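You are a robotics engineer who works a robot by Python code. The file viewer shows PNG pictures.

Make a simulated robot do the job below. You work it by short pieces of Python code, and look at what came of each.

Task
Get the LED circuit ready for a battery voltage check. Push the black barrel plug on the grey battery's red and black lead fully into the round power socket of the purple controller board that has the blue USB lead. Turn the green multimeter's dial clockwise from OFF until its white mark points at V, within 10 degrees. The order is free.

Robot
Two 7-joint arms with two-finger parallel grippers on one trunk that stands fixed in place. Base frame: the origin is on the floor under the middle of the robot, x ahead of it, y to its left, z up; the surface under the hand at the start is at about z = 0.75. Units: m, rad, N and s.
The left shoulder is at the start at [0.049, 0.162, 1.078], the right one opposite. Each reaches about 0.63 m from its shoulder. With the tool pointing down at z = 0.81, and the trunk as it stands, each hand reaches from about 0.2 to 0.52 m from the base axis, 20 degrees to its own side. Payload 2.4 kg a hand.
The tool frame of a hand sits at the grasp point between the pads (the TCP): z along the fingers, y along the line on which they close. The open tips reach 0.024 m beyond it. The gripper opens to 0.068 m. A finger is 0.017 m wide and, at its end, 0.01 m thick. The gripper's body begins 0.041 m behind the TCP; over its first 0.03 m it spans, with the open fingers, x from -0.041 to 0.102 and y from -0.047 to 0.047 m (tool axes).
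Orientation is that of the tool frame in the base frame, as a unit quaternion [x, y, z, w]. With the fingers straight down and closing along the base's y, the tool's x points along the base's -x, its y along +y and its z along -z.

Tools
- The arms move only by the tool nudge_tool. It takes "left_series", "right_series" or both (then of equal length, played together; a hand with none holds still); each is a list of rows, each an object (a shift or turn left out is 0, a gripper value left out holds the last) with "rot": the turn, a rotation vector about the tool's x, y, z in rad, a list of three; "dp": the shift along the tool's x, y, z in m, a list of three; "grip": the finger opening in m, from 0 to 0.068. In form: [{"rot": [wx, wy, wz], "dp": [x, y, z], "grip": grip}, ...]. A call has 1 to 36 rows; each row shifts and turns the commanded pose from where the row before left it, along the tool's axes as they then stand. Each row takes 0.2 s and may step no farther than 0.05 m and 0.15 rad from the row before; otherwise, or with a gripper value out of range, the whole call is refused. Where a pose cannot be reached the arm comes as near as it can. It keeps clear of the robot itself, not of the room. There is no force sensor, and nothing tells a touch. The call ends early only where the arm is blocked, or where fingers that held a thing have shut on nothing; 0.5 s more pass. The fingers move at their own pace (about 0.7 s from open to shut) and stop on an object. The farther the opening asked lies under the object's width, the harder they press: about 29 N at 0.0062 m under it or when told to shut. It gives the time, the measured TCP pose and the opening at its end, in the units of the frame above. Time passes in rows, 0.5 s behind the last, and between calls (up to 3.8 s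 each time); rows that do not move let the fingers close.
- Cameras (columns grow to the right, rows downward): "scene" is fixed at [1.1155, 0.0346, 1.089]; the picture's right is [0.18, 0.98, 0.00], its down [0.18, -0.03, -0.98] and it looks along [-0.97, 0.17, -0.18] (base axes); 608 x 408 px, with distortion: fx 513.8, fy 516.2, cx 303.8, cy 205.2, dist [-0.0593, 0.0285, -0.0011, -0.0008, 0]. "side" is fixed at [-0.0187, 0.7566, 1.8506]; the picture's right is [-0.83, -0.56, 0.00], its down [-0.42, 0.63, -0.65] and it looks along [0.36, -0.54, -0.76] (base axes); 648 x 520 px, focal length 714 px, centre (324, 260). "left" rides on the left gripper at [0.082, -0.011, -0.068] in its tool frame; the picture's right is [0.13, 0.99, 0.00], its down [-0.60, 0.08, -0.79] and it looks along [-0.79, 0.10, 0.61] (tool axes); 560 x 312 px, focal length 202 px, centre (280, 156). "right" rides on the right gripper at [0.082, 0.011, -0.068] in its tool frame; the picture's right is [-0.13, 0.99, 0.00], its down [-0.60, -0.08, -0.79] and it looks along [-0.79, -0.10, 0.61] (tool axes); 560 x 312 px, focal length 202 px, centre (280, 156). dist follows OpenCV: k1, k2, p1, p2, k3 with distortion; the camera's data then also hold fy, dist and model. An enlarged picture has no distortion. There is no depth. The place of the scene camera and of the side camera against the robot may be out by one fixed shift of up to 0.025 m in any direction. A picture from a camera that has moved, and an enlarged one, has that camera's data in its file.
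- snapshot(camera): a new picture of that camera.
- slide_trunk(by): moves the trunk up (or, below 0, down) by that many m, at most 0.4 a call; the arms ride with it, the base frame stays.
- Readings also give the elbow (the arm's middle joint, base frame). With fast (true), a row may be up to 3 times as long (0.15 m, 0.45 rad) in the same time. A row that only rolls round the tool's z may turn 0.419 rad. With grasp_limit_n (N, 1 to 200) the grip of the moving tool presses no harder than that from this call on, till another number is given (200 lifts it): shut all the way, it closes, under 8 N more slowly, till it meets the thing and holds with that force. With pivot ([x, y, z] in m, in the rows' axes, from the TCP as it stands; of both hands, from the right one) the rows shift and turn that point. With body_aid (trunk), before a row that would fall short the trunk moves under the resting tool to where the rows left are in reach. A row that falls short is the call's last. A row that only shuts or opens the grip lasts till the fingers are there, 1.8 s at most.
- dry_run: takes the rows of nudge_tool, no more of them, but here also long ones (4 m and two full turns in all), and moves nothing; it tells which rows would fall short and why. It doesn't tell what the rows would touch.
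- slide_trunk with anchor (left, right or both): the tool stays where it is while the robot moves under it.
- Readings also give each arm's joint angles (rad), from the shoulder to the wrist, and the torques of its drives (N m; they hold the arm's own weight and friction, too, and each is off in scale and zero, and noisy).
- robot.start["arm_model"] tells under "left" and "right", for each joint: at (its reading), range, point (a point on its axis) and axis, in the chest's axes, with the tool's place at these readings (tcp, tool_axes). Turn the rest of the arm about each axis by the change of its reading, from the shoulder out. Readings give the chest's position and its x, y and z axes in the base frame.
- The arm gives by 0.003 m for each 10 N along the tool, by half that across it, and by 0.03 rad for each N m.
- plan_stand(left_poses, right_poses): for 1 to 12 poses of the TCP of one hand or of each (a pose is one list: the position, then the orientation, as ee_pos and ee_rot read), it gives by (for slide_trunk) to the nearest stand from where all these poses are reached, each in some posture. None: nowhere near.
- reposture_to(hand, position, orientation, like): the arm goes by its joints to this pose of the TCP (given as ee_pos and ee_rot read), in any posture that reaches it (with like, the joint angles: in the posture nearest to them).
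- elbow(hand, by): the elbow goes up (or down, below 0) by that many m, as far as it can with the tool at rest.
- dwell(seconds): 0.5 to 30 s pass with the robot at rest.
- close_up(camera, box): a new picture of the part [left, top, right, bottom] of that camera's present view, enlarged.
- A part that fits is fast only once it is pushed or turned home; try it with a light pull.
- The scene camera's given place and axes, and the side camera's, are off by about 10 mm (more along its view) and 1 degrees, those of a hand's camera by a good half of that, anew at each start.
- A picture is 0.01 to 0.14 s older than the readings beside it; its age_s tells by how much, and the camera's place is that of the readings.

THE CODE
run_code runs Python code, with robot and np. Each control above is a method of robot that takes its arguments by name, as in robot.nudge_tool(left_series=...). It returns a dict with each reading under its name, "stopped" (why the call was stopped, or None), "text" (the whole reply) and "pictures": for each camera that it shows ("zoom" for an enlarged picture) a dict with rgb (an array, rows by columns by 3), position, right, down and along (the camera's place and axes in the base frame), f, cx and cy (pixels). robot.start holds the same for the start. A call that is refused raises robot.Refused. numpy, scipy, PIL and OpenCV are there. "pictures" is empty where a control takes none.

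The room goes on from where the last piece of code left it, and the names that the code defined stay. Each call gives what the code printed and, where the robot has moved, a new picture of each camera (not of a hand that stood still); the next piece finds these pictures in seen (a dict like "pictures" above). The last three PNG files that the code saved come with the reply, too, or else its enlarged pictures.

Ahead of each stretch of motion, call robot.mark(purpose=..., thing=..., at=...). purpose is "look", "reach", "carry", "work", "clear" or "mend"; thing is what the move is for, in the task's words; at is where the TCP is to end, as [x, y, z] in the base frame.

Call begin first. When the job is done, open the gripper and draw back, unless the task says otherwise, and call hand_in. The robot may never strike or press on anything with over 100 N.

Request:
begin()

```text
The code runs in /workdir/runs/start0.
time_s: 0.0
left_ee_pos: [0.3139, 0.3034, 1.1234]
left_ee_rot: [0.0, 1.0, 0.0, 0.0]
left_grip_width: 0.0682
left_joint angles: [2.759, 1.091, -2.098, 1.56, 2.028, -2.018, 0.445]
left_joint torques: [3.64, -5.05, 4.33, -1.11, -0.03, -0.06, -0.04]
left_elbow: [0.122, 0.3643, 1.1861]
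right_ee_pos: [0.3284, -0.0203, 1.0908]
right_ee_rot: [0.0, 1.0, 0.0, 0.0]
right_grip_width: 0.068
right_joint angles: [1.99, 0.312, -1.189, 1.62, 1.906, -2.011, 1.438]
right_joint torques: [8.3, 0.55, 2.94, -1.23, 0.04, -0.08, 0.01]
right_elbow: [0.2751, -0.2126, 1.1534]
trunk travel left (down, up): [-0.292, 0.557]
chest position: [0.0336, 0.0018, 1.0799]
chest axes: [[0.9923, 0.0002, -0.1235], [-0.0004, 1.0, -0.0017], [0.1235, 0.0017, 0.9923]]
at 0 s; pictures: scene, right, left, side
```

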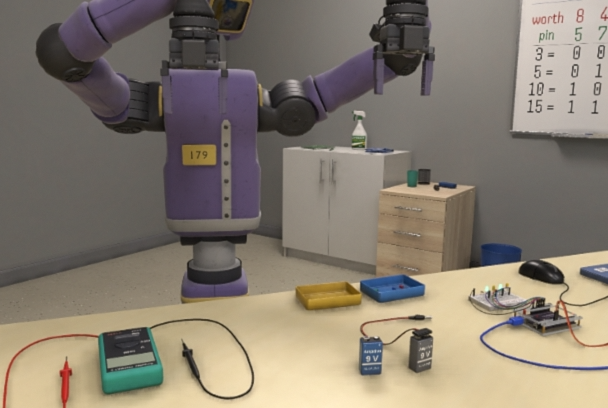

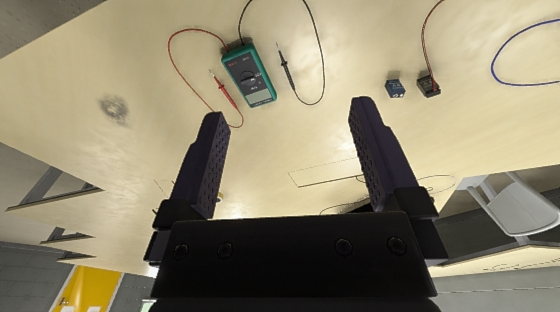

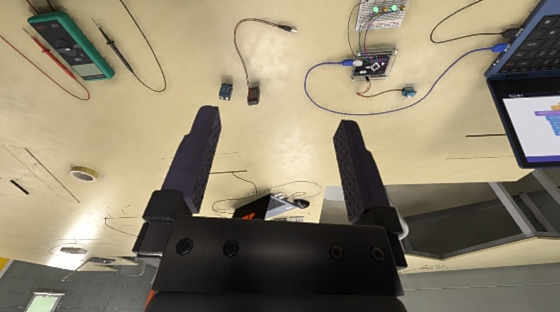

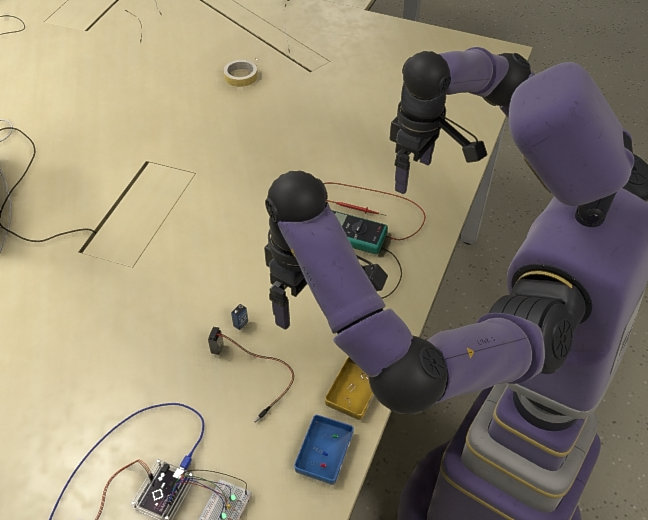

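```python
import json
print(robot.start.keys())
for k,v in robot.start.items():
    if k not in ('pictures',): print(k, v if k!='text' else '')
for c,p in robot.start['pictures'].items():
    print(c,{k:v for k,v in p.items() if k!='rgb'})
r=robot.close_up(camera='side',box=[120,420,260,520])
print(r['text']); print({k:v for k,v in r['pictures']['zoom'].items() if k!='rgb'}, r['pictures']['zoom']['rgb'].shape)
r=robot.close_up(camera='side',box=[190,300,320,440])
r=robot.close_up(camera='scene',box=[460,270,608,370])
```

```text
dict_keys(['stopped', 'text', 'time_s', 'left_ee_pos', 'left_ee_rot', 'left_grip_width', 'left_joint angles', 'left_joint torques', 'left_elbow', 'right_ee_pos', 'right_ee_rot', 'right_grip_width', 'right_joint angles', 'right_joint torques', 'right_elbow', 'trunk travel left (down, up)', 'chest position', 'chest axes', 'pictures', 'arm_model'])
stopped None
text 
time_s 0.0
left_ee_pos [0.3139, 0.3034, 1.1234]
left_ee_rot [0.0, 1.0, 0.0, 0.0]
left_grip_width 0.0682
left_joint angles [2.759, 1.091, -2.098, 1.56, 2.028, -2.018, 0.445]
left_joint torques [3.64, -5.05, 4.33, -1.11, -0.03, -0.06, -0.04]
left_elbow [0.122, 0.3643, 1.1861]
right_ee_pos [0.3284, -0.0203, 1.0908]
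right_ee_rot [0.0, 1.0, 0.0, 0.0]
right_grip_width 0.068
right_joint angles [1.99, 0.312, -1.189, 1.62, 1.906, -2.011, 1.438]
right_joint torques [8.3, 0.55, 2.94, -1.23, 0.04, -0.08, 0.01]
right_elbow [0.2751, -0.2126, 1.1534]
trunk travel left (down, up) [-0.292, 0.557]
chest position [0.0336, 0.0018, 1.0799]
chest axes [[0.9923, 0.0002, -0.1235], [-0.0004, 1.0, -0.0017], [0.1235, 0.0017, 0.9923]]
arm_model {'left': {'at': [2.75919, 1.09153, -2.09806, 1.56015, 2.02772, -2.0176, 0.44558], 'range': [[-1.15192, 2.96706], [-0.40143, 2.56563], [-2.56563, 2.56563], [0.03491, 2.51327], [-2.86234, 2.86234], [-2.00713, 2.00713], [-3.00197, 3.00197]], 'point': [[0.0148, 0.0993, 0.0], [0.0148, 0.1604, 0.0001], [0.027, 0.2241, 0.031], [0.0751, 0.3621, 0.1168], [0.1325, 0.3579, 0.1655], [0.2454, 0.2994, 0.2452], [0.2524, 0.2995, 0.1907]], 'axis': [[0.0002, -1.0, -0.0017], [-0.9295, -0.0008, 0.3687], [-0.1698, -0.8867, -0.4301], [0.6386, 0.2334, -0.7333], [-0.7524, 0.3896, -0.5312], [-0.4269, -0.9025, -0.0573], [-0.1273, -0.0028, 0.9919]], 'slides': [False, False, False, False, False, False, False], 'tcp': [0.2666, 0.2998, 0.0806], 'tool_axes': [[-0.9919, -0.0004, -0.1273], [-0.0007, 1.0, 0.0027], [0.1273, 0.0028, -0.9919]]}, 'right': {'at': [1.9895, 0.31259, -1.18927, 1.62019, 1.90625, -2.00992, 1.43815], 'range': [[-1.15192, 2.96706], [-0.40143, 2.56563], [-2.56563, 2.56563], [0.03491, 2.51327], [-2.86234, 2.86234], [-2.00713, 2.00713], [-3.00197, 3.00197]], 'point': [[0.0148, -0.1029, -0.0003], [0.0148, -0.1641, -0.0004], [0.0771, -0.1862, 0.0276], [0.2252, -0.2146, 0.105], [0.2525, -0.1582, 0.1468], [0.2621, -0.0236, 0.2126], [0.2692, -0.0235, 0.1581]], 'axis': [[0.0002, -1.0, -0.0017], [0.411, 0.0016, -0.9117], [0.8675, -0.308, 0.3905], [-0.4857, -0.3558, 0.7984], [0.064, 0.8965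, 0.4384], [0.9831, -0.1322, 0.1268], [0.1281, 0.0016, -0.9918]], 'slides': [False, False, False, False, False, False, False], 'tcp': [0.2834, -0.0233, 0.048], 'tool_axes': [[-0.9918, -0.0001, -0.1281], [-0.0003, 1.0, 0.0015], [0.1281, 0.0016, -0.9918]]}}
scene {'position': array([1.1155, 0.0346, 1.089 ]), 'right': array([0.1767, 0.9843, 0.    ]), 'down': array([ 0.1762, -0.0316, -0.9838]), 'along': array([-0.9684,  0.1738, -0.179 ]), 'f': 513.8, 'cx': 303.8, 'cy': 205.2, 'fy': 516.2, 'dist': array([-0.0593,  0.0285, -0.0011, -0.0008,  0.    ]), 'model': 'radial', 'age_s': 0.125}
right {'position': array([ 0.2448, -0.0082,  1.1585]), 'right': array([ 0.1281,  0.9918, -0.0031]), 'down': array([ 0.6035, -0.0755,  0.7937]), 'along': array([ 0.787 , -0.1036, -0.6082]), 'f': 202.4, 'cx': 280.0, 'cy': 156.0, 'age_s': 0.116}
left {'position': array([0.2301, 0.2936, 1.1914]), 'right': array([-0.1297,  0.9915, -0.001 ]), 'down': array([0.6039, 0.0797, 0.7931]), 'along': array([ 0.7865,  0.1023, -0.6091]), 'f': 202.4, 'cx': 280.0, 'cy': 156.0, 'age_s': 0.134}
side {'position': array([-0.0187,  0.7566,  1.8506]), 'right': array([-0.8318, -0.555 ,  0.    ]), 'down': array([-0.4213,  0.6314, -0.651 ]), 'along': array([ 0.3613, -0.5415, -0.7591]), 'f': 714.3, 'cx': 324.0, 'cy': 260.0, 'age_s': 0.118}
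4.63 times; it has an f, cx and cy of its own
{'position': array([-0.0187,  0.7566,  1.8506]), 'right': array([-0.8318, -0.555 ,  0.    ]), 'down': array([-0.4213,  0.6314, -0.651 ]), 'along': array([ 0.3613, -0.5415, -0.7591]), 'f': 3306.4, 'cx': 944.2, 'cy': -683.4, 'age_s': 0.118} (520, 648, 3)
at 0 s; pictures: 002_zoom.png, 003_zoom.png, 004_zoom.png
```

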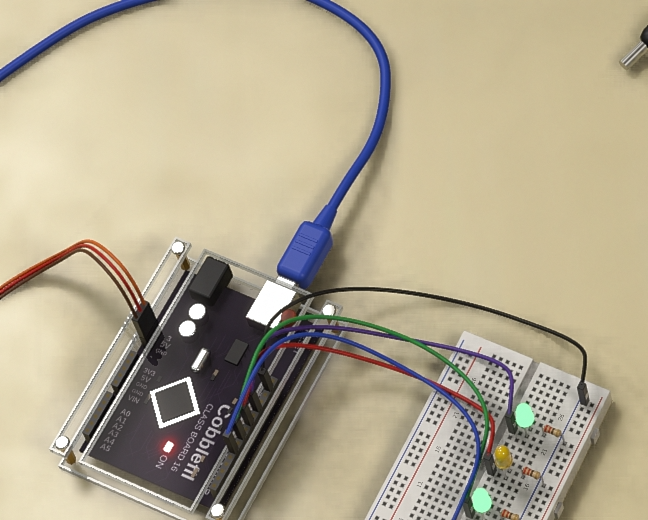

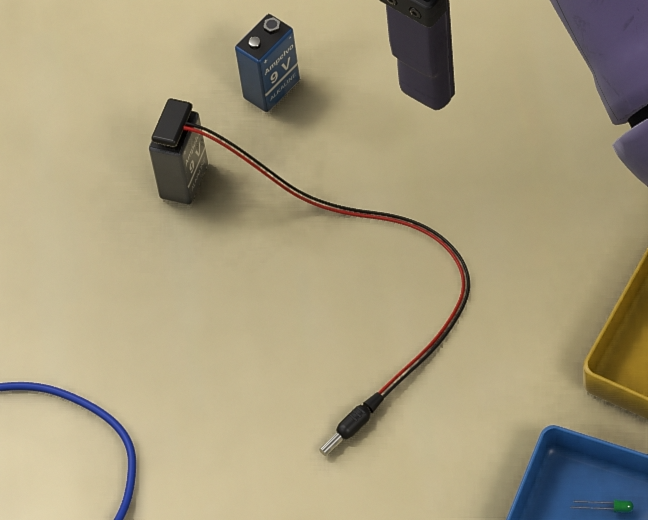

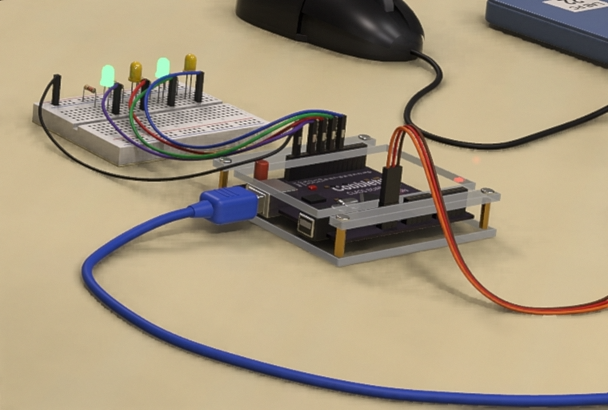

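```python
from PIL import Image
Z={}
def zoom(cam,box,name=None):
    r=robot.close_up(camera=cam,box=box); p=r['pictures']['zoom']
    if name: Z[name]=p
    print(name,r['text'],p['rgb'].shape,p['f'],p['cx'],p['cy'])
    return p
zoom('scene',[495,295,595,362],'sc_board')
zoom('left',[330,35,423,87],'l_board')
zoom('left',[230,5,323,57],'l_plug')
```

```text
sc_board 5.81 times; it has an f, cx and cy of its own (410, 608, 3) 2984.6 -1122.6 -521.9
l_board 6.00 times; it has an f, cx and cy of its own (312, 560, 3) 1214.2 -299.0 726.0
l_plug 6.00 times; it has an f, cx and cy of its own (312, 560, 3) 1214.2 301.0 906.0
at 0 s; pictures: 005_zoom.png, 006_zoom.png, 007_zoom.png
```

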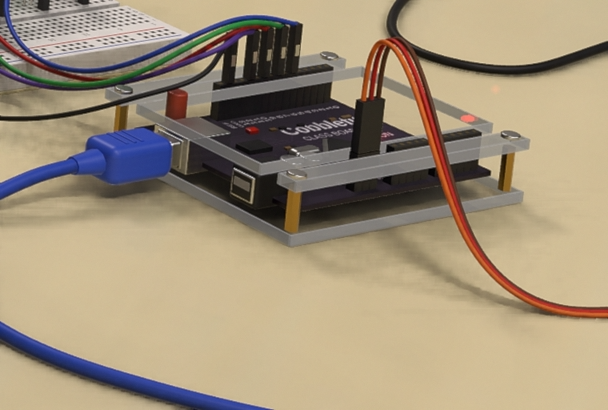

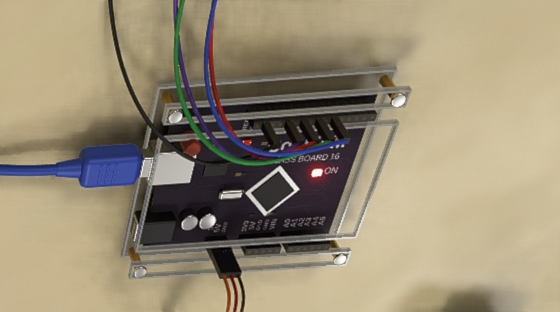

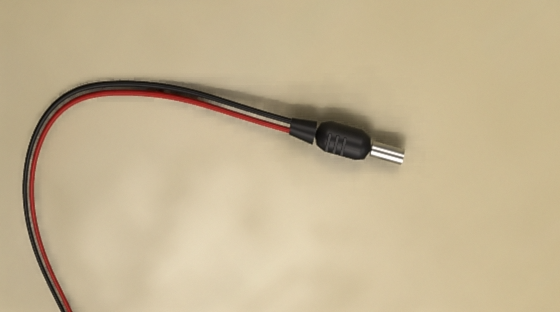

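```python
zoom('scene',[80,320,190,400],'sc_mm')
zoom('right',[195,35,325,110],'r_mm')
zoom('side',[310,190,418,276],'s_mm')
```

```text
sc_mm 4.97 times; it has an f, cx and cy of its own (410, 608, 3) 2552.1 1153.3 -571.2
r_mm 4.16 times; it has an f, cx and cy of its own (312, 560, 3) 841.9 363.2 503.4
s_mm 6.00 times; it has an f, cx and cy of its own (520, 648, 3) 4286.1 84.0 422.0
at 0 s; pictures: 008_zoom.png, 009_zoom.png, 010_zoom.png
```

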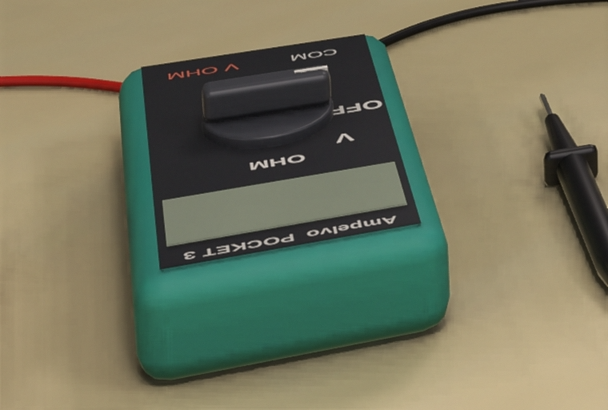

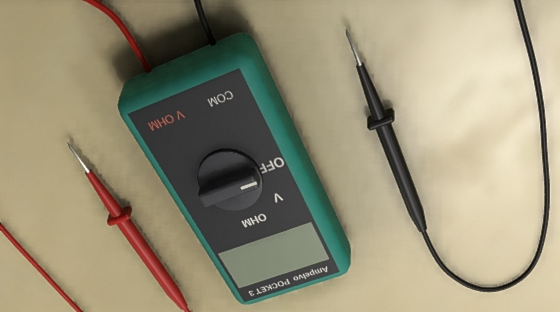

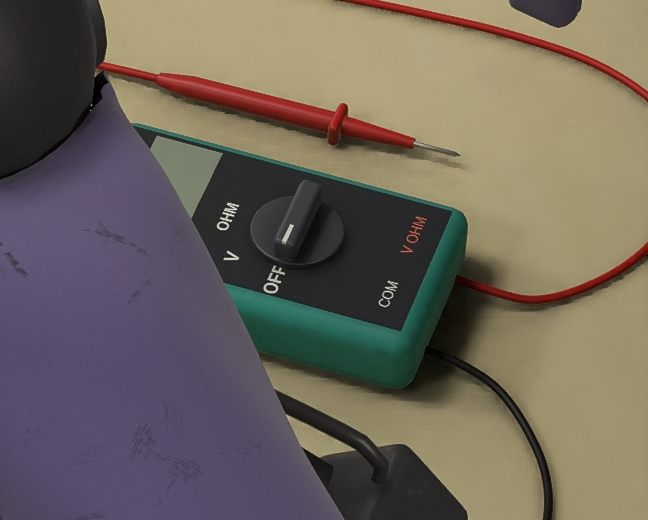

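```python
zoom('side',[120,440,228,520],'s_board')
zoom('side',[215,360,323,446],'s_plug')
zoom('scene',[350,305,451,380],'sc_plug')
def ray(p,u,v):
    d=p['along']+p['right']*(u-p['cx'])/p['f']+p['down']*(v-p['cy'])/p.get('fy',p['f'])
    return np.array(p['position']),d/np.linalg.norm(d)
def onz(p,u,v,z):
    o,d=ray(p,u,v); return o+d*(z-o[2])/d[2]
def proj(p,X):
    d=np.asarray(X)-p['position']; z=d@p['along']
    return np.array([p['cx']+p['f']*(d@p['right'])/z,p['cy']+p.get('fy',p['f'])*(d@p['down'])/z]).T
def tri(obs):
    A=np.zeros((3,3));b=np.zeros(3);R=[]
    for p,u,v in obs:
        o,d=ray(p,u,v);M=np.eye(3)-np.outer(d,d);A+=M;b+=M@o;R.append((o,M))
    X=np.linalg.solve(A,b)
    return X.round(4),[round(float(np.linalg.norm(M@(X-o))),4) for o,M in R]
np.set_printoptions(precision=4,suppress=True)
print({k:v for k,v in Z['sc_mm'].items() if k!='rgb'})
print('V',tri([(Z['sc_mm'],345,139),(Z['r_mm'],278,198),(Z['s_mm'],232,256)]))
print('OHM',tri([(Z['sc_mm'],277,162),(Z['r_mm'],254,220),(Z['s_mm'],228,216)]))
print('COM',tri([(Z['sc_mm'],314,55),(Z['r_mm'],220,98),(Z['s_mm'],388,293)]))
print('mark',tri([(Z['sc_mm'],311,69),(Z['r_mm'],248,186),(Z['s_mm'],288,234)]))
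```

```text
s_board 6.00 times; it has an f, cx and cy of its own (520, 648, 3) 4286.1 1224.0 -1040.0
s_plug 6.00 times; it has an f, cx and cy of its own (520, 648, 3) 4286.1 654.0 -598.0
sc_plug 5.35 times; it has an f, cx and cy of its own (410, 608, 3) 2750.2 -219.2 -533.9
{'position': array([1.1155, 0.0346, 1.089 ]), 'right': array([0.1767, 0.9843, 0.    ]), 'down': array([ 0.1762, -0.0316, -0.9838]), 'along': array([-0.9684,  0.1738, -0.179 ]), 'f': 2552.1, 'cx': 1153.3, 'cy': -571.2, 'age_s': 0.125}
V (array([ 0.475 , -0.0735,  0.7965]), [0.0126, 0.0082, 0.0094])
OHM (array([ 0.4855, -0.0881,  0.7966]), [0.0122, 0.008, 0.0095])
COM (array([ 0.4228, -0.0878,  0.798 ]), [0.0124, 0.0081, 0.0087])
mark (array([ 0.459 , -0.083 ,  0.8092]), [0.0123, 0.0083, 0.0088])
at 0 s; pictures: 011_zoom.png, 012_zoom.png, 013_zoom.png
```

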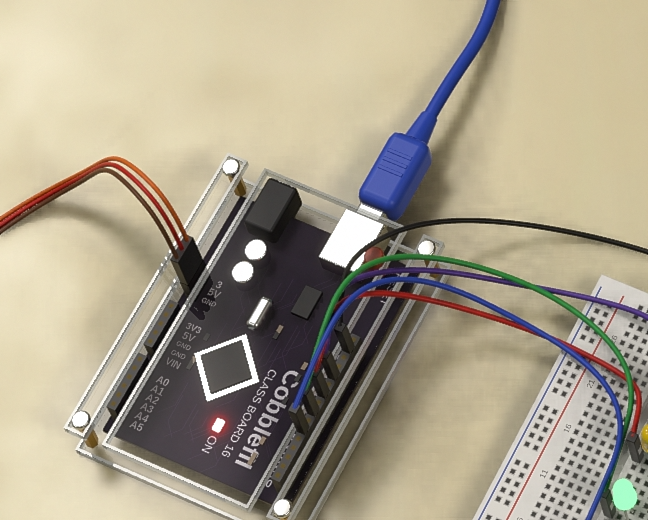

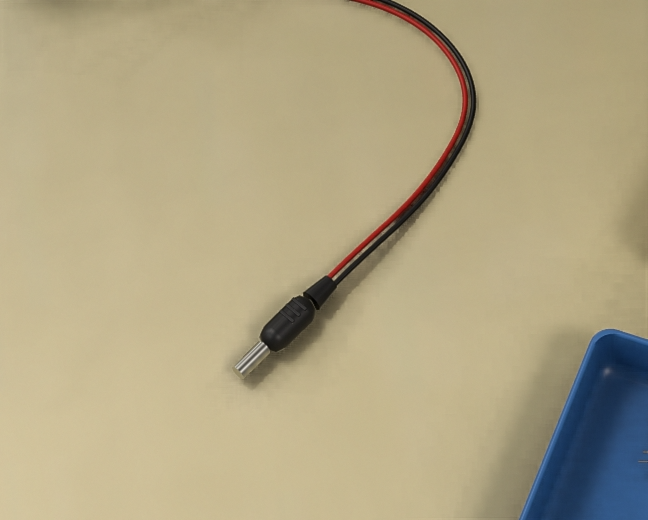

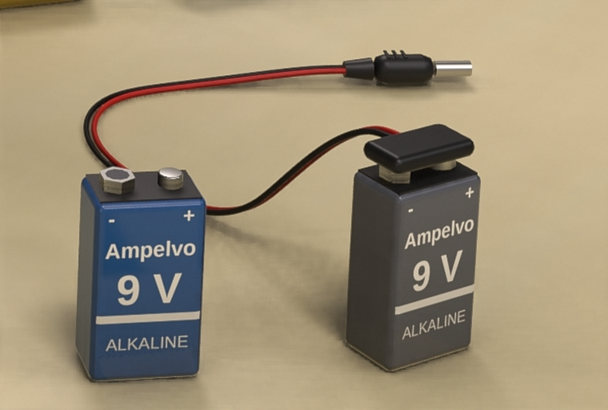

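```python
zoom('scene',[355,40,456,108],'sc_lf')
zoom('scene',[145,55,246,123],'sc_rf')
zoom('side',[235,260,343,346],'s_lf')
```

```text
sc_lf 5.93 times; it has an f, cx and cy of its own (410, 608, 3) 3046.0 -304.4 984.0
sc_rf 5.94 times; it has an f, cx and cy of its own (410, 608, 3) 3054.4 951.9 896.4
s_lf 6.00 times; it has an f, cx and cy of its own (520, 648, 3) 4286.1 534.0 2.0
at 0 s; pictures: 014_zoom.png, 015_zoom.png, 016_zoom.png
```

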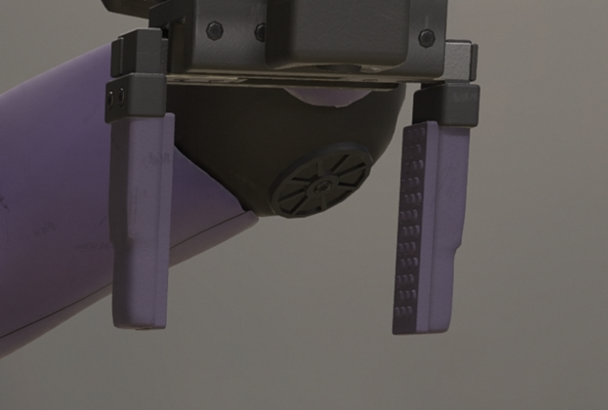

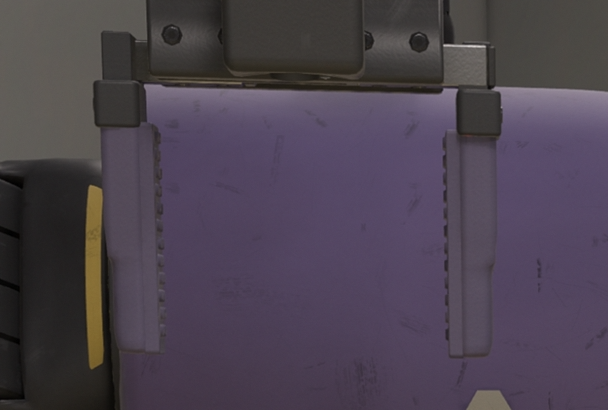

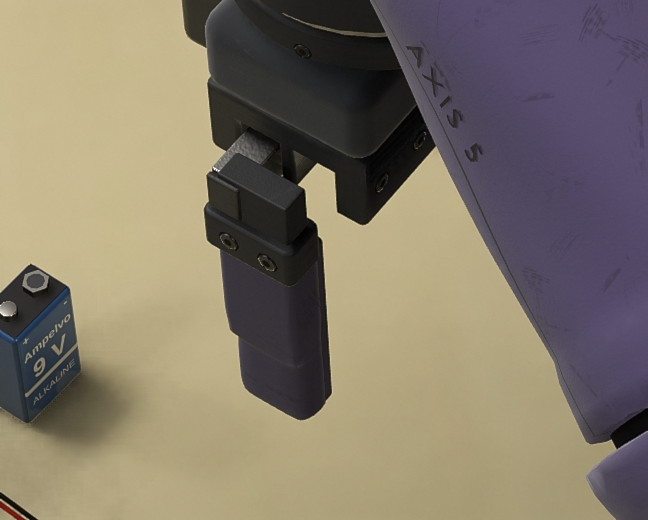

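```python
zoom('side',[360,125,468,211],'s_rf')
zoom('left',[195,65,288,117],'l_bat')
zoom('right',[365,60,458,112],'r_bat')
```

```text
s_rf 6.00 times; it has an f, cx and cy of its own (520, 648, 3) 4286.1 -216.0 812.0
l_bat 6.00 times; it has an f, cx and cy of its own (312, 560, 3) 1214.2 511.0 546.0
r_bat 6.00 times; it has an f, cx and cy of its own (312, 560, 3) 1214.2 -509.0 576.0
at 0 s; pictures: 017_zoom.png, 018_zoom.png, 019_zoom.png
```

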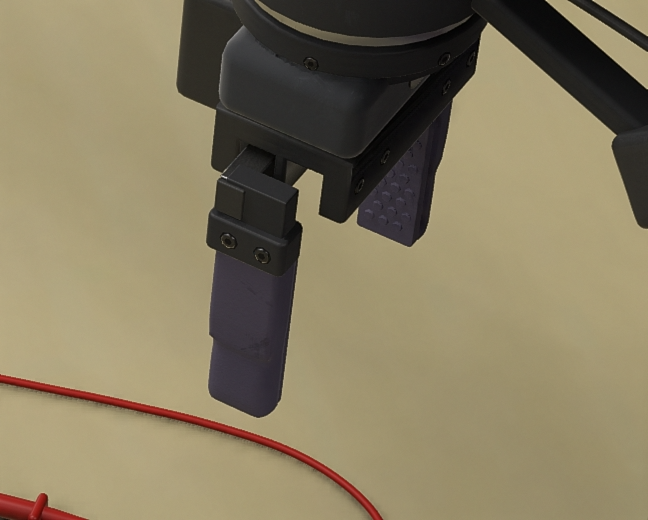

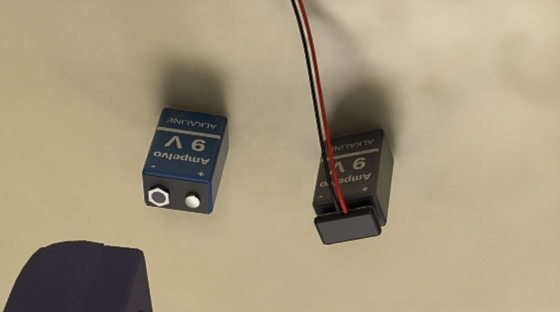

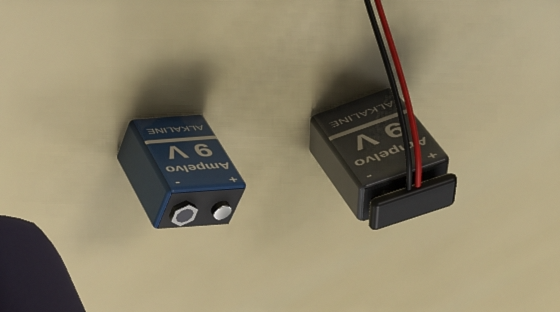

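```python
zoom('side',[180,285,288,371],'s_bat')
zoom('left',[10,5,150,85],'l_mm')
zoom('right',[205,50,298,102],'r_mm2')
```

```text
s_bat 6.00 times; it has an f, cx and cy of its own (520, 648, 3) 4286.1 864.0 -148.0
l_mm 3.90 times; it has an f, cx and cy of its own (312, 560, 3) 789.2 1060.0 588.9
r_mm2 6.00 times; it has an f, cx and cy of its own (312, 560, 3) 1214.2 451.0 636.0
at 0 s; pictures: 020_zoom.png, 021_zoom.png, 022_zoom.png
```

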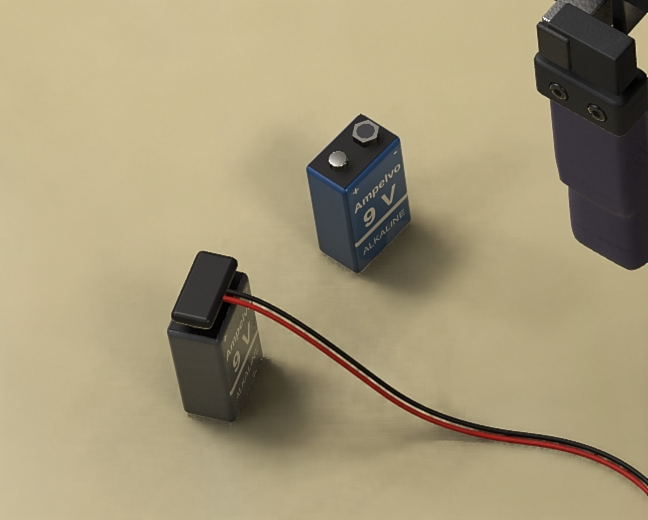

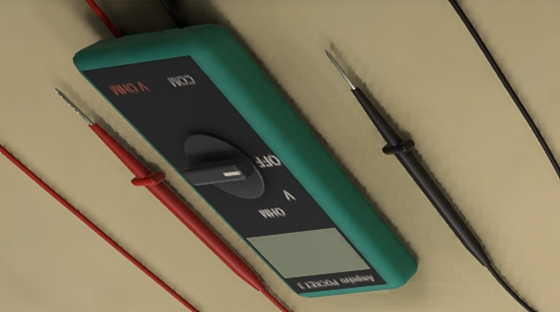

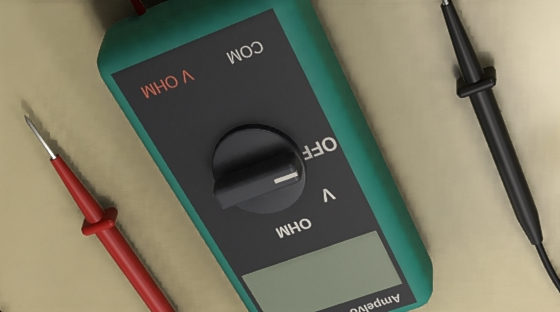

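```python
from scipy.spatial.transform import Rotation as Rot
from scipy.optimize import least_squares
CAM={'sc':0,'s':1,'l':2,'r':3}
def corr(name,x):
    p=Z[name]; i=CAM[name.split('_')[0]]; c=x[6*i:6*i+6]
    R=np.stack([p['right'],p['down'],p['along']],1)
    U,_,Vt=np.linalg.svd(R);R=U@Vt
    R2=R@Rot.from_rotvec(c[3:]).as_matrix()
    q=dict(p); q.update(position=p['position']+R@c[:3],right=R2[:,0],down=R2[:,1],along=R2[:,2]); return q
OBS={
'A':[('sc_board',297,174),('l_board',139,271),('s_board',232,166)],
'B':[('sc_board',124,91),('l_board',175,116),('s_board',427,247)],
'C':[('sc_board',510,135),('l_board',341,259),('s_board',80,419)],
'D':[('sc_board',329,57),('l_board',399,100),('s_board',282,507)],
'ptip':[('l_plug',404,158),('s_plug',239,372),('sc_plug',471,68)],
'pend':[('l_plug',290,127),('s_plug',333,280),('sc_plug',344,69)],
'hex':[('sc_plug',118,174),('l_bat',159,197),('r_bat',185,215),('s_bat',366,130)],
'rnd':[('sc_plug',171,172),('l_bat',193,202),('r_bat',223,212),('s_bat',338,158)],
'V':[('sc_mm',345,139),('r_mm2',328,196),('s_mm',232,256),('l_mm',289,196)],
'OHM':[('sc_mm',277,162),('r_mm2',294,228),('s_mm',228,216),('l_mm',272,213)],
'COM':[('sc_mm',314,55),('r_mm2',245,52),('s_mm',388,293),('l_mm',182,81)],
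'mark':[('sc_mm',311,69),('r_mm2',286,180),('s_mm',288,234),('l_mm',232,174)],
'bprobe':[('sc_mm',542,95),('r_mm',347,30),('l_mm',327,50)],
'rprobe':[('r_mm2',26,115),('s_mm',458,154),('l_mm',56,89)],
}
Lp=np.array([0.3139,0.3034,1.1234]);Rp=np.array([0.3284,-0.0203,1.0908])
KNOWN=[('sc_lf',417,333,Lp+[0.0085,0.035,-0.024]),('sc_lf',166,329,Lp+[0.0085,-0.035,-0.024]),
('sc_rf',161,352,Rp+[0.0085,-0.035,-0.024]),('sc_rf',449,357,Rp+[0.0085,0.035,-0.024]),
('s_rf',359,226,Rp+[0.0085,-0.035,-0.024]),('s_rf',412,246,Rp+[-0.0085,-0.035,-0.024]),
('s_rf',236,409,Rp+[0,0.044,-0.024]),('s_lf',274,408,Lp+[0,0.044,-0.024])]
def BA(OBS,KNOWN,extra=None,verbose=True):
    names=list(OBS)
    x0=np.concatenate([np.zeros(24)]+[tri([(Z[n],u,v) for n,u,v in OBS[k]])[0] for k in names])
    sig=np.array([.017]*3+[.015]*3+[.017]*3+[.015]*3+([.004]*3+[.008]*3)*2)
    def res(x):
        C={n:corr(n,x) for n in set([o[0] for k in names for o in OBS[k]]+[k[0] for k in KNOWN])}
        r=[x[:24]/sig]
        P={k:x[24+3*i:27+3*i] for i,k in enumerate(names)}
        for k in names:
            for n,u,v in OBS[k]: r.append((proj(C[n],P[k])-[u,v])/1.5)
        for n,u,v,X in KNOWN: r.append((proj(C[n],X)-[u,v])/4)
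        if extra: r.append(extra(P))
        return np.concatenate(r)
    s=least_squares(res,x0,x_scale=0.01)
    P={k:s.x[24+3*i:27+3*i] for i,k in enumerate(names)}
    cov=np.linalg.inv(s.jac.T@s.jac);sd=np.sqrt(np.diag(cov))
    if verbose:
        print('cost',s.cost,len(s.fun));print(s.x[:24].reshape(4,6));print(sd[:24].reshape(4,6))
        for i,k in enumerate(names): print(k,P[k],sd[24+3*i:27+3*i],[(n,(proj(corr(n,s.x),P[k])-[u,v]).round(1).tolist()) for n,u,v in OBS[k]])
        for n,u,v,X in KNOWN: print(n,(proj(corr(n,s.x),X)-[u,v]).round(1))
    return s.x[:24],P
X,P=BA(OBS,KNOWN)
```

```text
cost 12.22560203086456 136
[[-0.0221  0.0145  0.     -0.0033 -0.0119 -0.0154]
 [ 0.008  -0.0043  0.0109 -0.01   -0.0046 -0.0111]
 [-0.0011 -0.0013  0.0015  0.0009 -0.0073 -0.0063]
 [-0.0025 -0.001   0.0066 -0.0036 -0.0037 -0.0052]]
[[0.0027 0.0056 0.0023 0.007  0.0032 0.003 ]
 [0.0048 0.0044 0.0035 0.0043 0.0046 0.0044]
 [0.0014 0.0022 0.0017 0.0059 0.0033 0.0023]
 [0.0025 0.0027 0.0018 0.0062 0.0052 0.0032]]
A [0.4694 0.488  0.7672] [0.0025 0.0019 0.0015] [('sc_board', [-0.6, 0.4]), ('l_board', [1.0, 0.5]), ('s_board', [-0.1, -0.2])]
B [0.4118 0.4758 0.7671] [0.0025 0.0018 0.0013] [('sc_board', [-0.3, -0.0]), ('l_board', [-0.0, 0.5]), ('s_board', [0.0, 0.4])]
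C [0.4541 0.5605 0.7675] [0.0026 0.0021 0.0016] [('sc_board', [1.0, -0.3]), ('l_board', [-0.5, -0.1]), ('s_board', [0.8, 0.1])]
D [0.3965 0.5482 0.7672] [0.0026 0.002  0.0014] [('sc_board', [0.5, -0.4]), ('l_board', [-0.7, 0.1]), ('s_board', [0.4, 0.4])]
ptip [0.3906 0.3425 0.7541] [0.0024 0.0015 0.0012] [('l_plug', [-0.2, -0.5]), ('s_plug', [-1.1, 0.2]), ('sc_plug', [-0.7, -0.3])]
pend [0.3864 0.3046 0.7541] [0.0024 0.0014 0.0011] [('l_plug', [0.3, -0.8]), ('s_plug', [-1.2, -0.3]), ('sc_plug', [-0.7, -0.1])]
hex [0.5364 0.1906 0.7972] [0.0021 0.0014 0.0016] [('sc_plug', [0.0, -0.1]), ('l_bat', [0.4, 0.2]), ('r_bat', [-0.3, 0.1]), ('s_bat', [0.3, 0.1])]
rnd [0.5369 0.2034 0.7971] [0.0021 0.0015 0.0016] [('sc_plug', [0.5, 0.1]), ('l_bat', [0.1, -0.2]), ('r_bat', [-0.0, 0.3]), ('s_bat', [0.6, -0.3])]
V [ 0.4845 -0.0884  0.7764] [0.0021 0.0011 0.0015] [('sc_mm', [-0.3, -0.2]), ('r_mm2', [0.1, -0.6]), ('s_mm', [-0.8, 0.0]), ('l_mm', [-0.2, 0.0])]
OHM [ 0.4956 -0.1031  0.7766] [0.0021 0.0011 0.0016] [('sc_mm', [-0.0, -0.1]), ('r_mm2', [-0.0, -0.4]), ('s_mm', [-0.3, -0.3]), ('l_mm', [0.0, -0.0])]
COM [ 0.4319 -0.1038  0.7765] [0.0021 0.001  0.0014] [('sc_mm', [-0.2, 0.0]), ('r_mm2', [0.2, 0.8]), ('s_mm', [0.3, 0.8]), ('l_mm', [-0.3, -0.2])]
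mark [ 0.4689 -0.0983  0.7888] [0.0021 0.001  0.0015] [('sc_mm', [0.2, 0.2]), ('r_mm2', [0.2, -1.4]), ('s_mm', [-0.3, -1.5]), ('l_mm', [0.1, 0.4])]
bprobe [ 0.4187 -0.0445  0.7549] [0.0022 0.001  0.0014] [('sc_mm', [0.3, 0.1]), ('r_mm', [-0.5, -0.3]), ('l_mm', [-0.1, 0.4])]
rprobe [ 0.4554 -0.1914  0.754 ] [0.0025 0.0018 0.0026] [('r_mm2', [-0.0, 1.4]), ('s_mm', [1.2, 1.0]), ('l_mm', [0.2, -0.0])]
sc_lf [0.4 2.1]
sc_lf [0.2 1.5]
sc_rf [-1.6  0.7]
sc_rf [ 1.5 -0.9]
s_rf [-1.6 -2. ]
s_rf [1.  2.5]
s_rf [-1.  -1.4]
s_lf [ 1.6 -1.3]
at 0 s; pictures: none, as the robot has not moved
```

```python
import cv2
def crop(name,box,k,fn,gamma=1.0,img=None):
    im=Z[name]['rgb'] if img is None else img
    l,t,r_,b=box
    c=im[t:b,l:r_].astype(np.float32)/255
    c=(c**gamma*255).astype(np.uint8)
    c=cv2.resize(c,None,fx=k,fy=k,interpolation=cv2.INTER_CUBIC)
    Image.fromarray(c).save(fn)
def zoomavg(cam,box,name,n=6):
    acc=[]
    for i in range(n):
        p=robot.close_up(camera=cam,box=box)['pictures']['zoom'];acc.append(p['rgb'].astype(np.float32))
    p=dict(p);p['rgb']=np.mean(acc,0).round().astype(np.uint8);Z[name]=p;return p
crop('sc_board',(190,120,320,250),6,'a.png',0.6)
crop('s_board',(210,140,400,280),5,'b.png',0.6)
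crop('l_board',(100,130,260,290),5,'c.png',0.6)
```

```text
at 0 s; pictures: a.png, b.png, c.png
```

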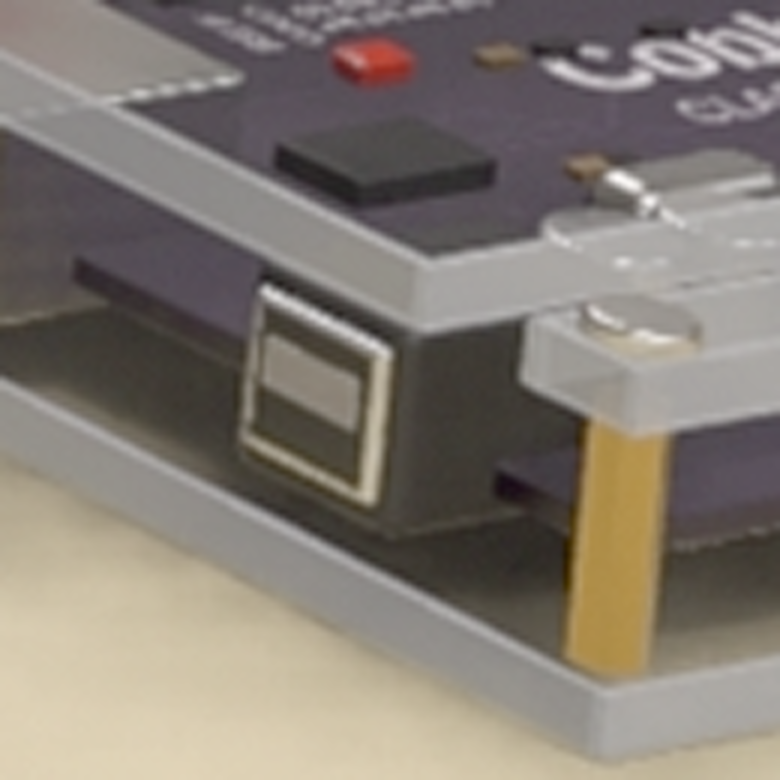

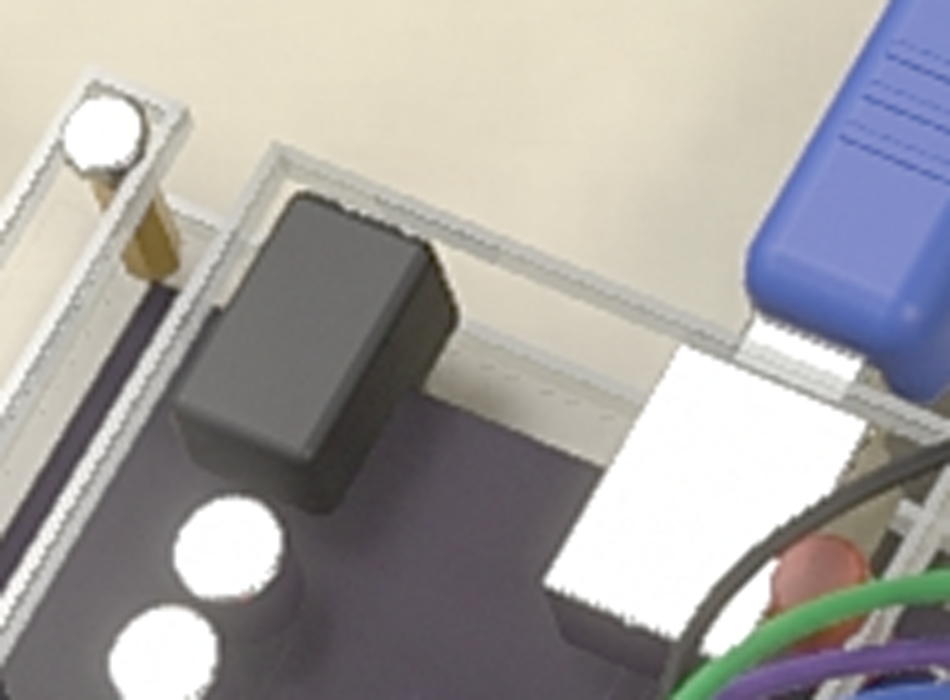

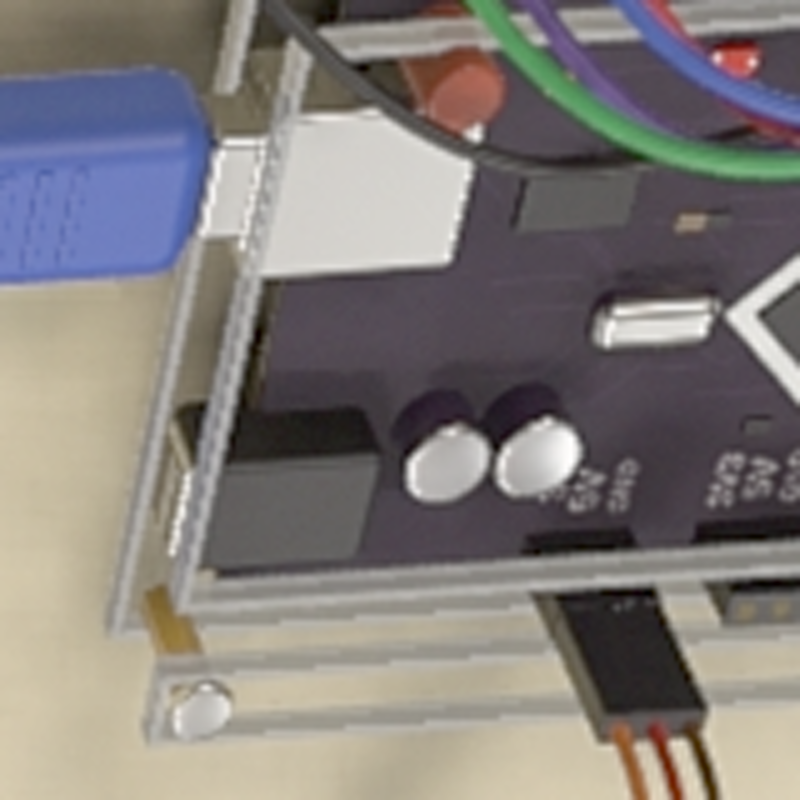

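```python
def rect(name,c,half,res=0.0001,ang=0.0,x=None,gamma=0.7):
    # top view: image up = direction ang (from +x), image right = ang-90deg
    p=corr(name,X if x is None else x); n=int(round(2*half/res))
    up=np.array([np.cos(ang),np.sin(ang),0]);rt=np.array([np.sin(ang),-np.cos(ang),0])
    jj,ii=np.meshgrid(np.arange(n),np.arange(n))
    W=np.array(c)+((jj-n/2)*res)[...,None]*rt-((ii-n/2)*res)[...,None]*up
    uv=proj(p,W.reshape(-1,3)).reshape(n,n,2).astype(np.float32)
    im=cv2.remap(p['rgb'],uv[...,0],uv[...,1],cv2.INTER_CUBIC)
    return ((im/255.)**gamma*255).astype(np.uint8)
ims=[rect(n,[0.468,-0.107,0.7765],0.04,0.00016) for n in ('r_mm2','s_mm','sc_mm')]
ims2=[rect(n,[0.468,-0.107,0.7888],0.04,0.00016) for n in ('r_mm2','s_mm','sc_mm')]
Image.fromarray(np.vstack([np.hstack(ims),np.hstack(ims2)])).save('a.png')
C=lambda n:corr(n,X)
print('rim TL',tri([(C('sc_board'),233.8,166.8),(C('l_board'),137.2,224)]))
print('rim TR',tri([(C('sc_board'),254.5,177.3),(C('l_board'),134,240.6)]))
zoomavg('side',[195,310,315,430],'s_lead',1);zoomavg('left',[190,8,330,108],'l_lead',1)
Image.fromarray(np.hstack([rect(n,[0.46,0.38,0.752],0.2,0.0005) for n in ('s_lead','l_lead')])).save('b.png')
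Z['s_0']=robot.start['pictures']['side'];Z['l_0']=robot.start['pictures']['left']
Image.fromarray(np.hstack([rect(n,[0.46,0.38,0.752],0.2,0.0005) for n in ('s_0','l_0')])).save('c.png')
```

```text
rim TL (array([0.4535, 0.4813, 0.7627]), [0.0002, 0.0002])
rim TR (array([0.4601, 0.4828, 0.7626]), [0.0002, 0.0002])
at 0 s; pictures: a.png, b.png, c.png
```

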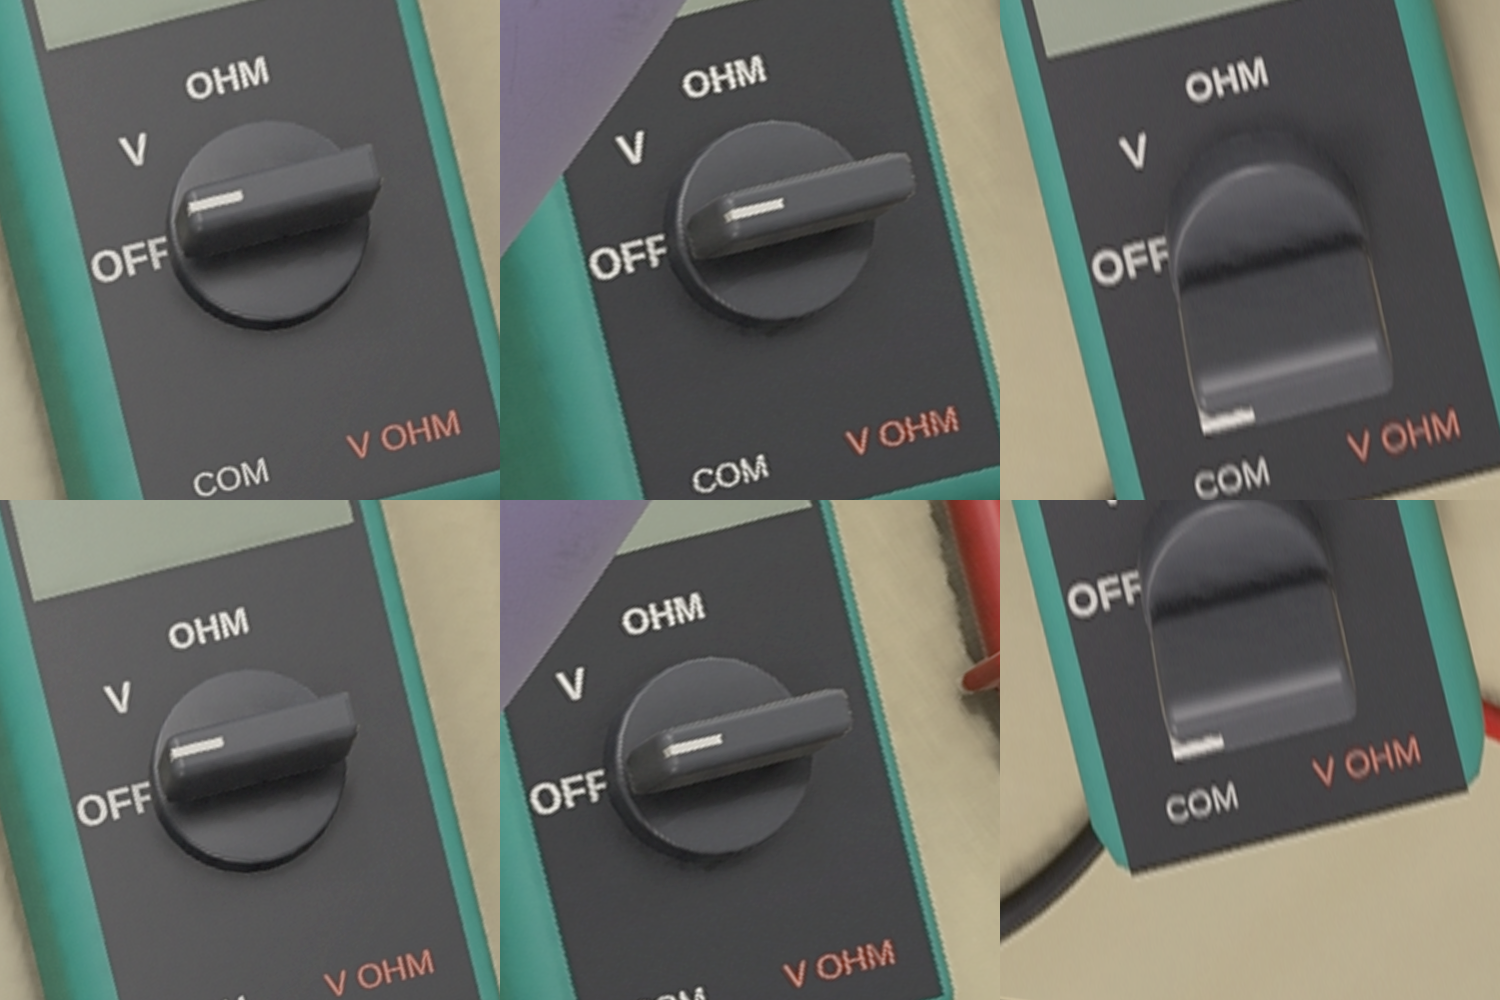

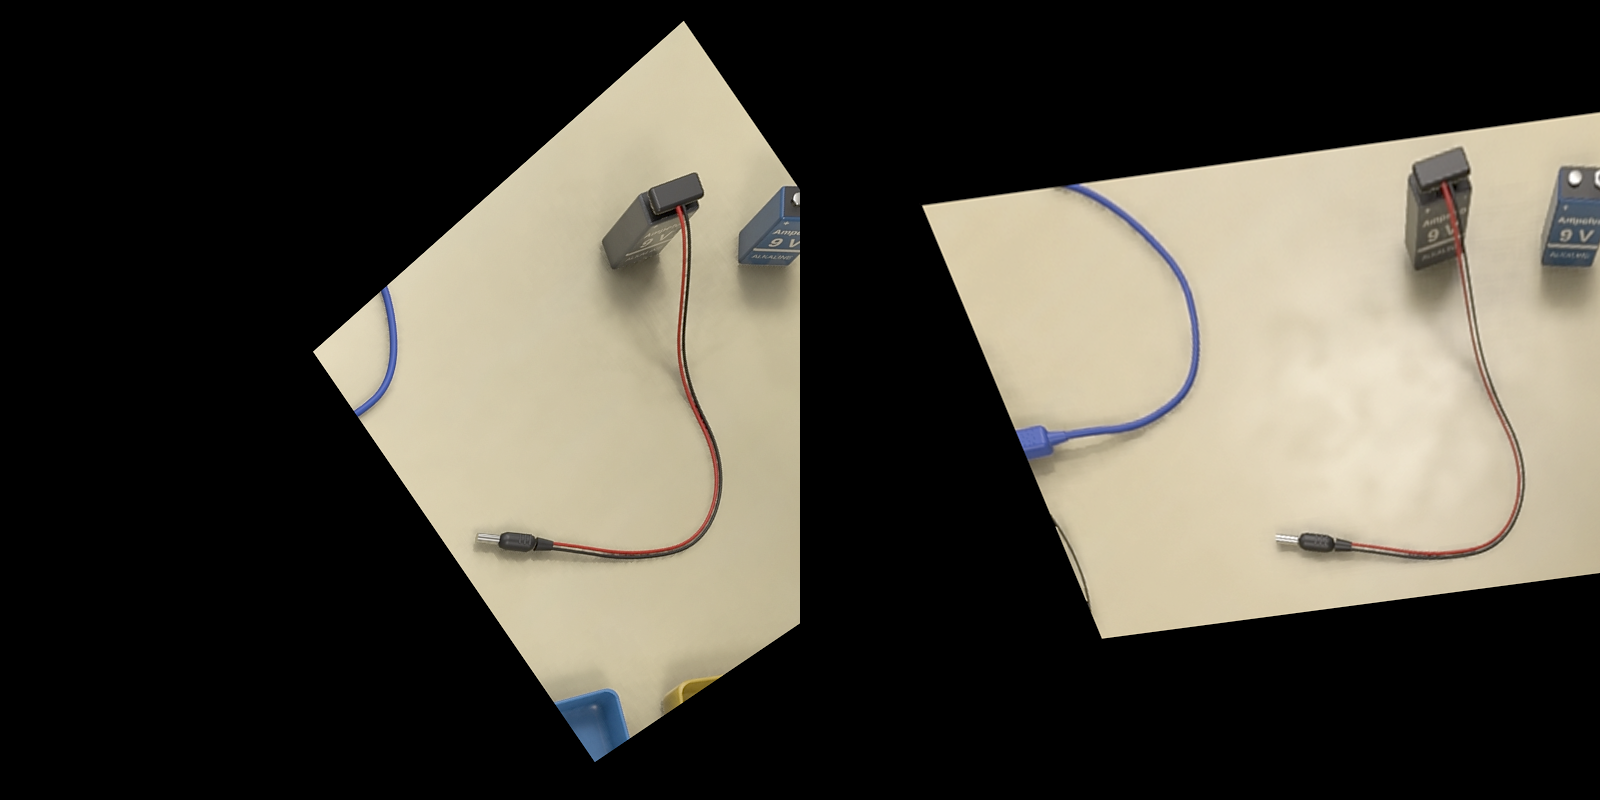

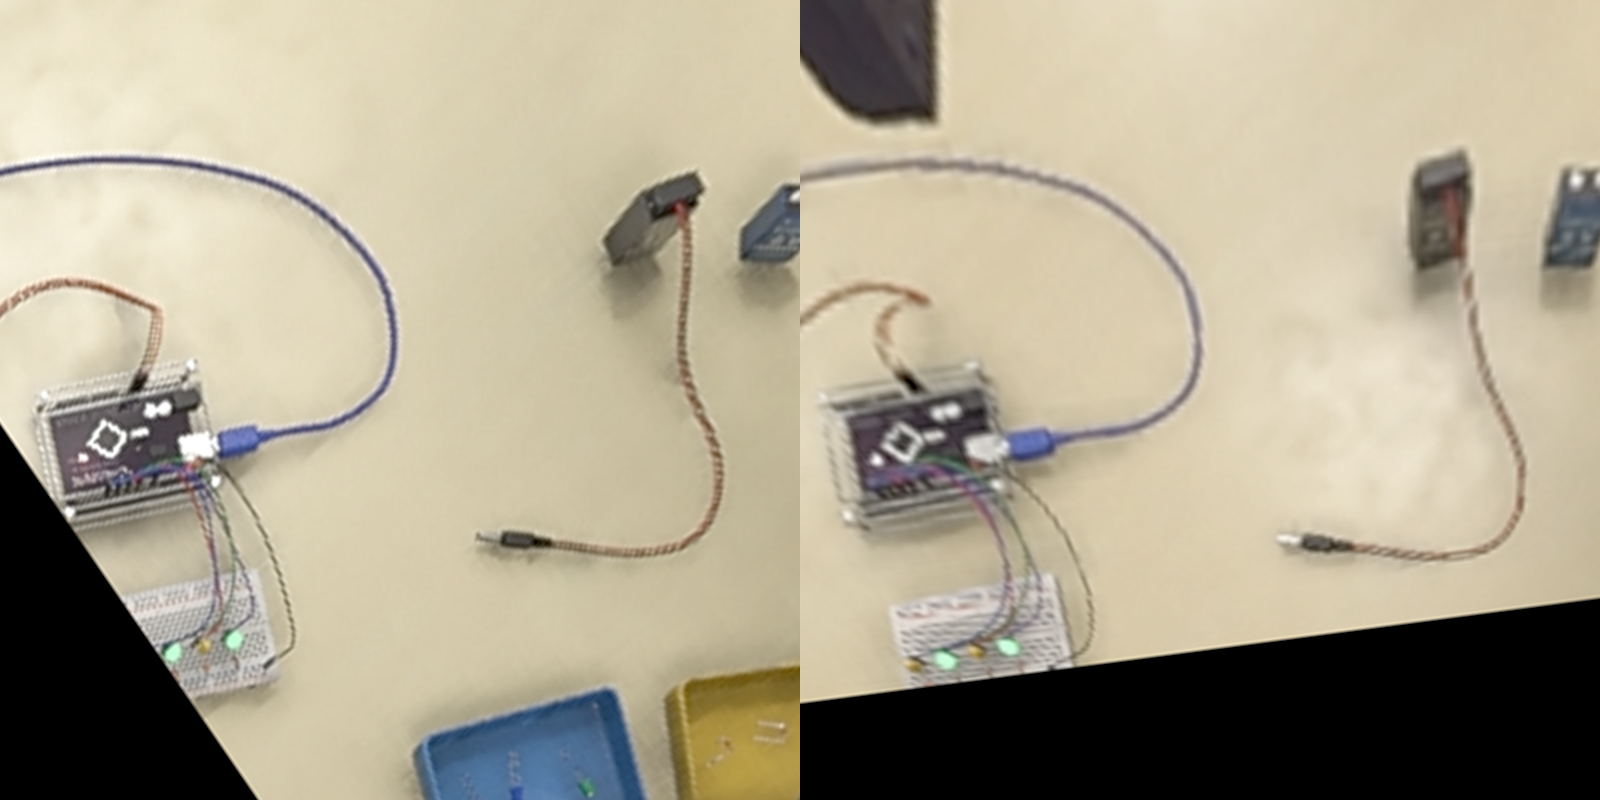

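```python
def Rtool(yaw,tilt=0,roll=0):
    # tool x horizontally along yaw; tilt: fingers lean toward tool x; roll about horizontal yaw axis
    a=np.radians(yaw);d=np.array([np.cos(a),np.sin(a),0]);z=np.array([0,0,-1.]);y=np.cross(z,d)
    R=np.stack([d,y,z],1)@Rot.from_rotvec([0,np.radians(tilt),0]).as_matrix()
    return Rot.from_rotvec(d*np.radians(roll)).as_matrix()@R
def pose(p,R): return [float(v) for v in p]+[float(v) for v in Rot.from_matrix(R).as_quat()]
dvec=lambda a:np.array([np.cos(np.radians(a)),np.sin(np.radians(a)),0])
S=np.array([0.4568,0.4821,0.7595]);d=dvec(101.9)
dial=np.array([0.4717,-0.109,0.8055])
for tilt in (0,10,15,20,25,30,35,40):
    R=Rtool(101.9,tilt);R0=Rtool(83.7,tilt)
    g=S-d*0.011; g0=P['ptip']-dvec(83.7)*0.023
    L=[pose(g-R[:,2]*0.019,R),pose(g-R[:,2]*0.019-d*0.03+[0,0,0.01],R),pose(g0-R0[:,2]*0.019,R0),pose(g0-R0[:,2]*0.019+[0,0,0.05],R0)]
    r=robot.plan_stand(left_poses=L)
    print(tilt,R[:,2],r['text'])
for a in (103.9,283.9):
    print(a,robot.plan_stand(right_poses=[pose(dial,Rtool(a)),pose(dial,Rtool(a-45)),pose(dial+[0,0,0.06],Rtool(a))])['text'])
```

```text
0 [ 0.  0. -1.] by: None
10 [-0.0358  0.1699 -0.9848] by: None
15 [-0.0534  0.2533 -0.9659] by: None
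20 [-0.0705  0.3347 -0.9397] by: None
25 [-0.0871  0.4135 -0.9063] by: None
30 [-0.1031  0.4893 -0.866 ] by: None
35 [-0.1183  0.5612 -0.8192] by: None
40 [-0.1325  0.629  -0.766 ] by: None
103.9 by: -0.2
283.9 by: -0.2
at 0 s; pictures: scene, side
```

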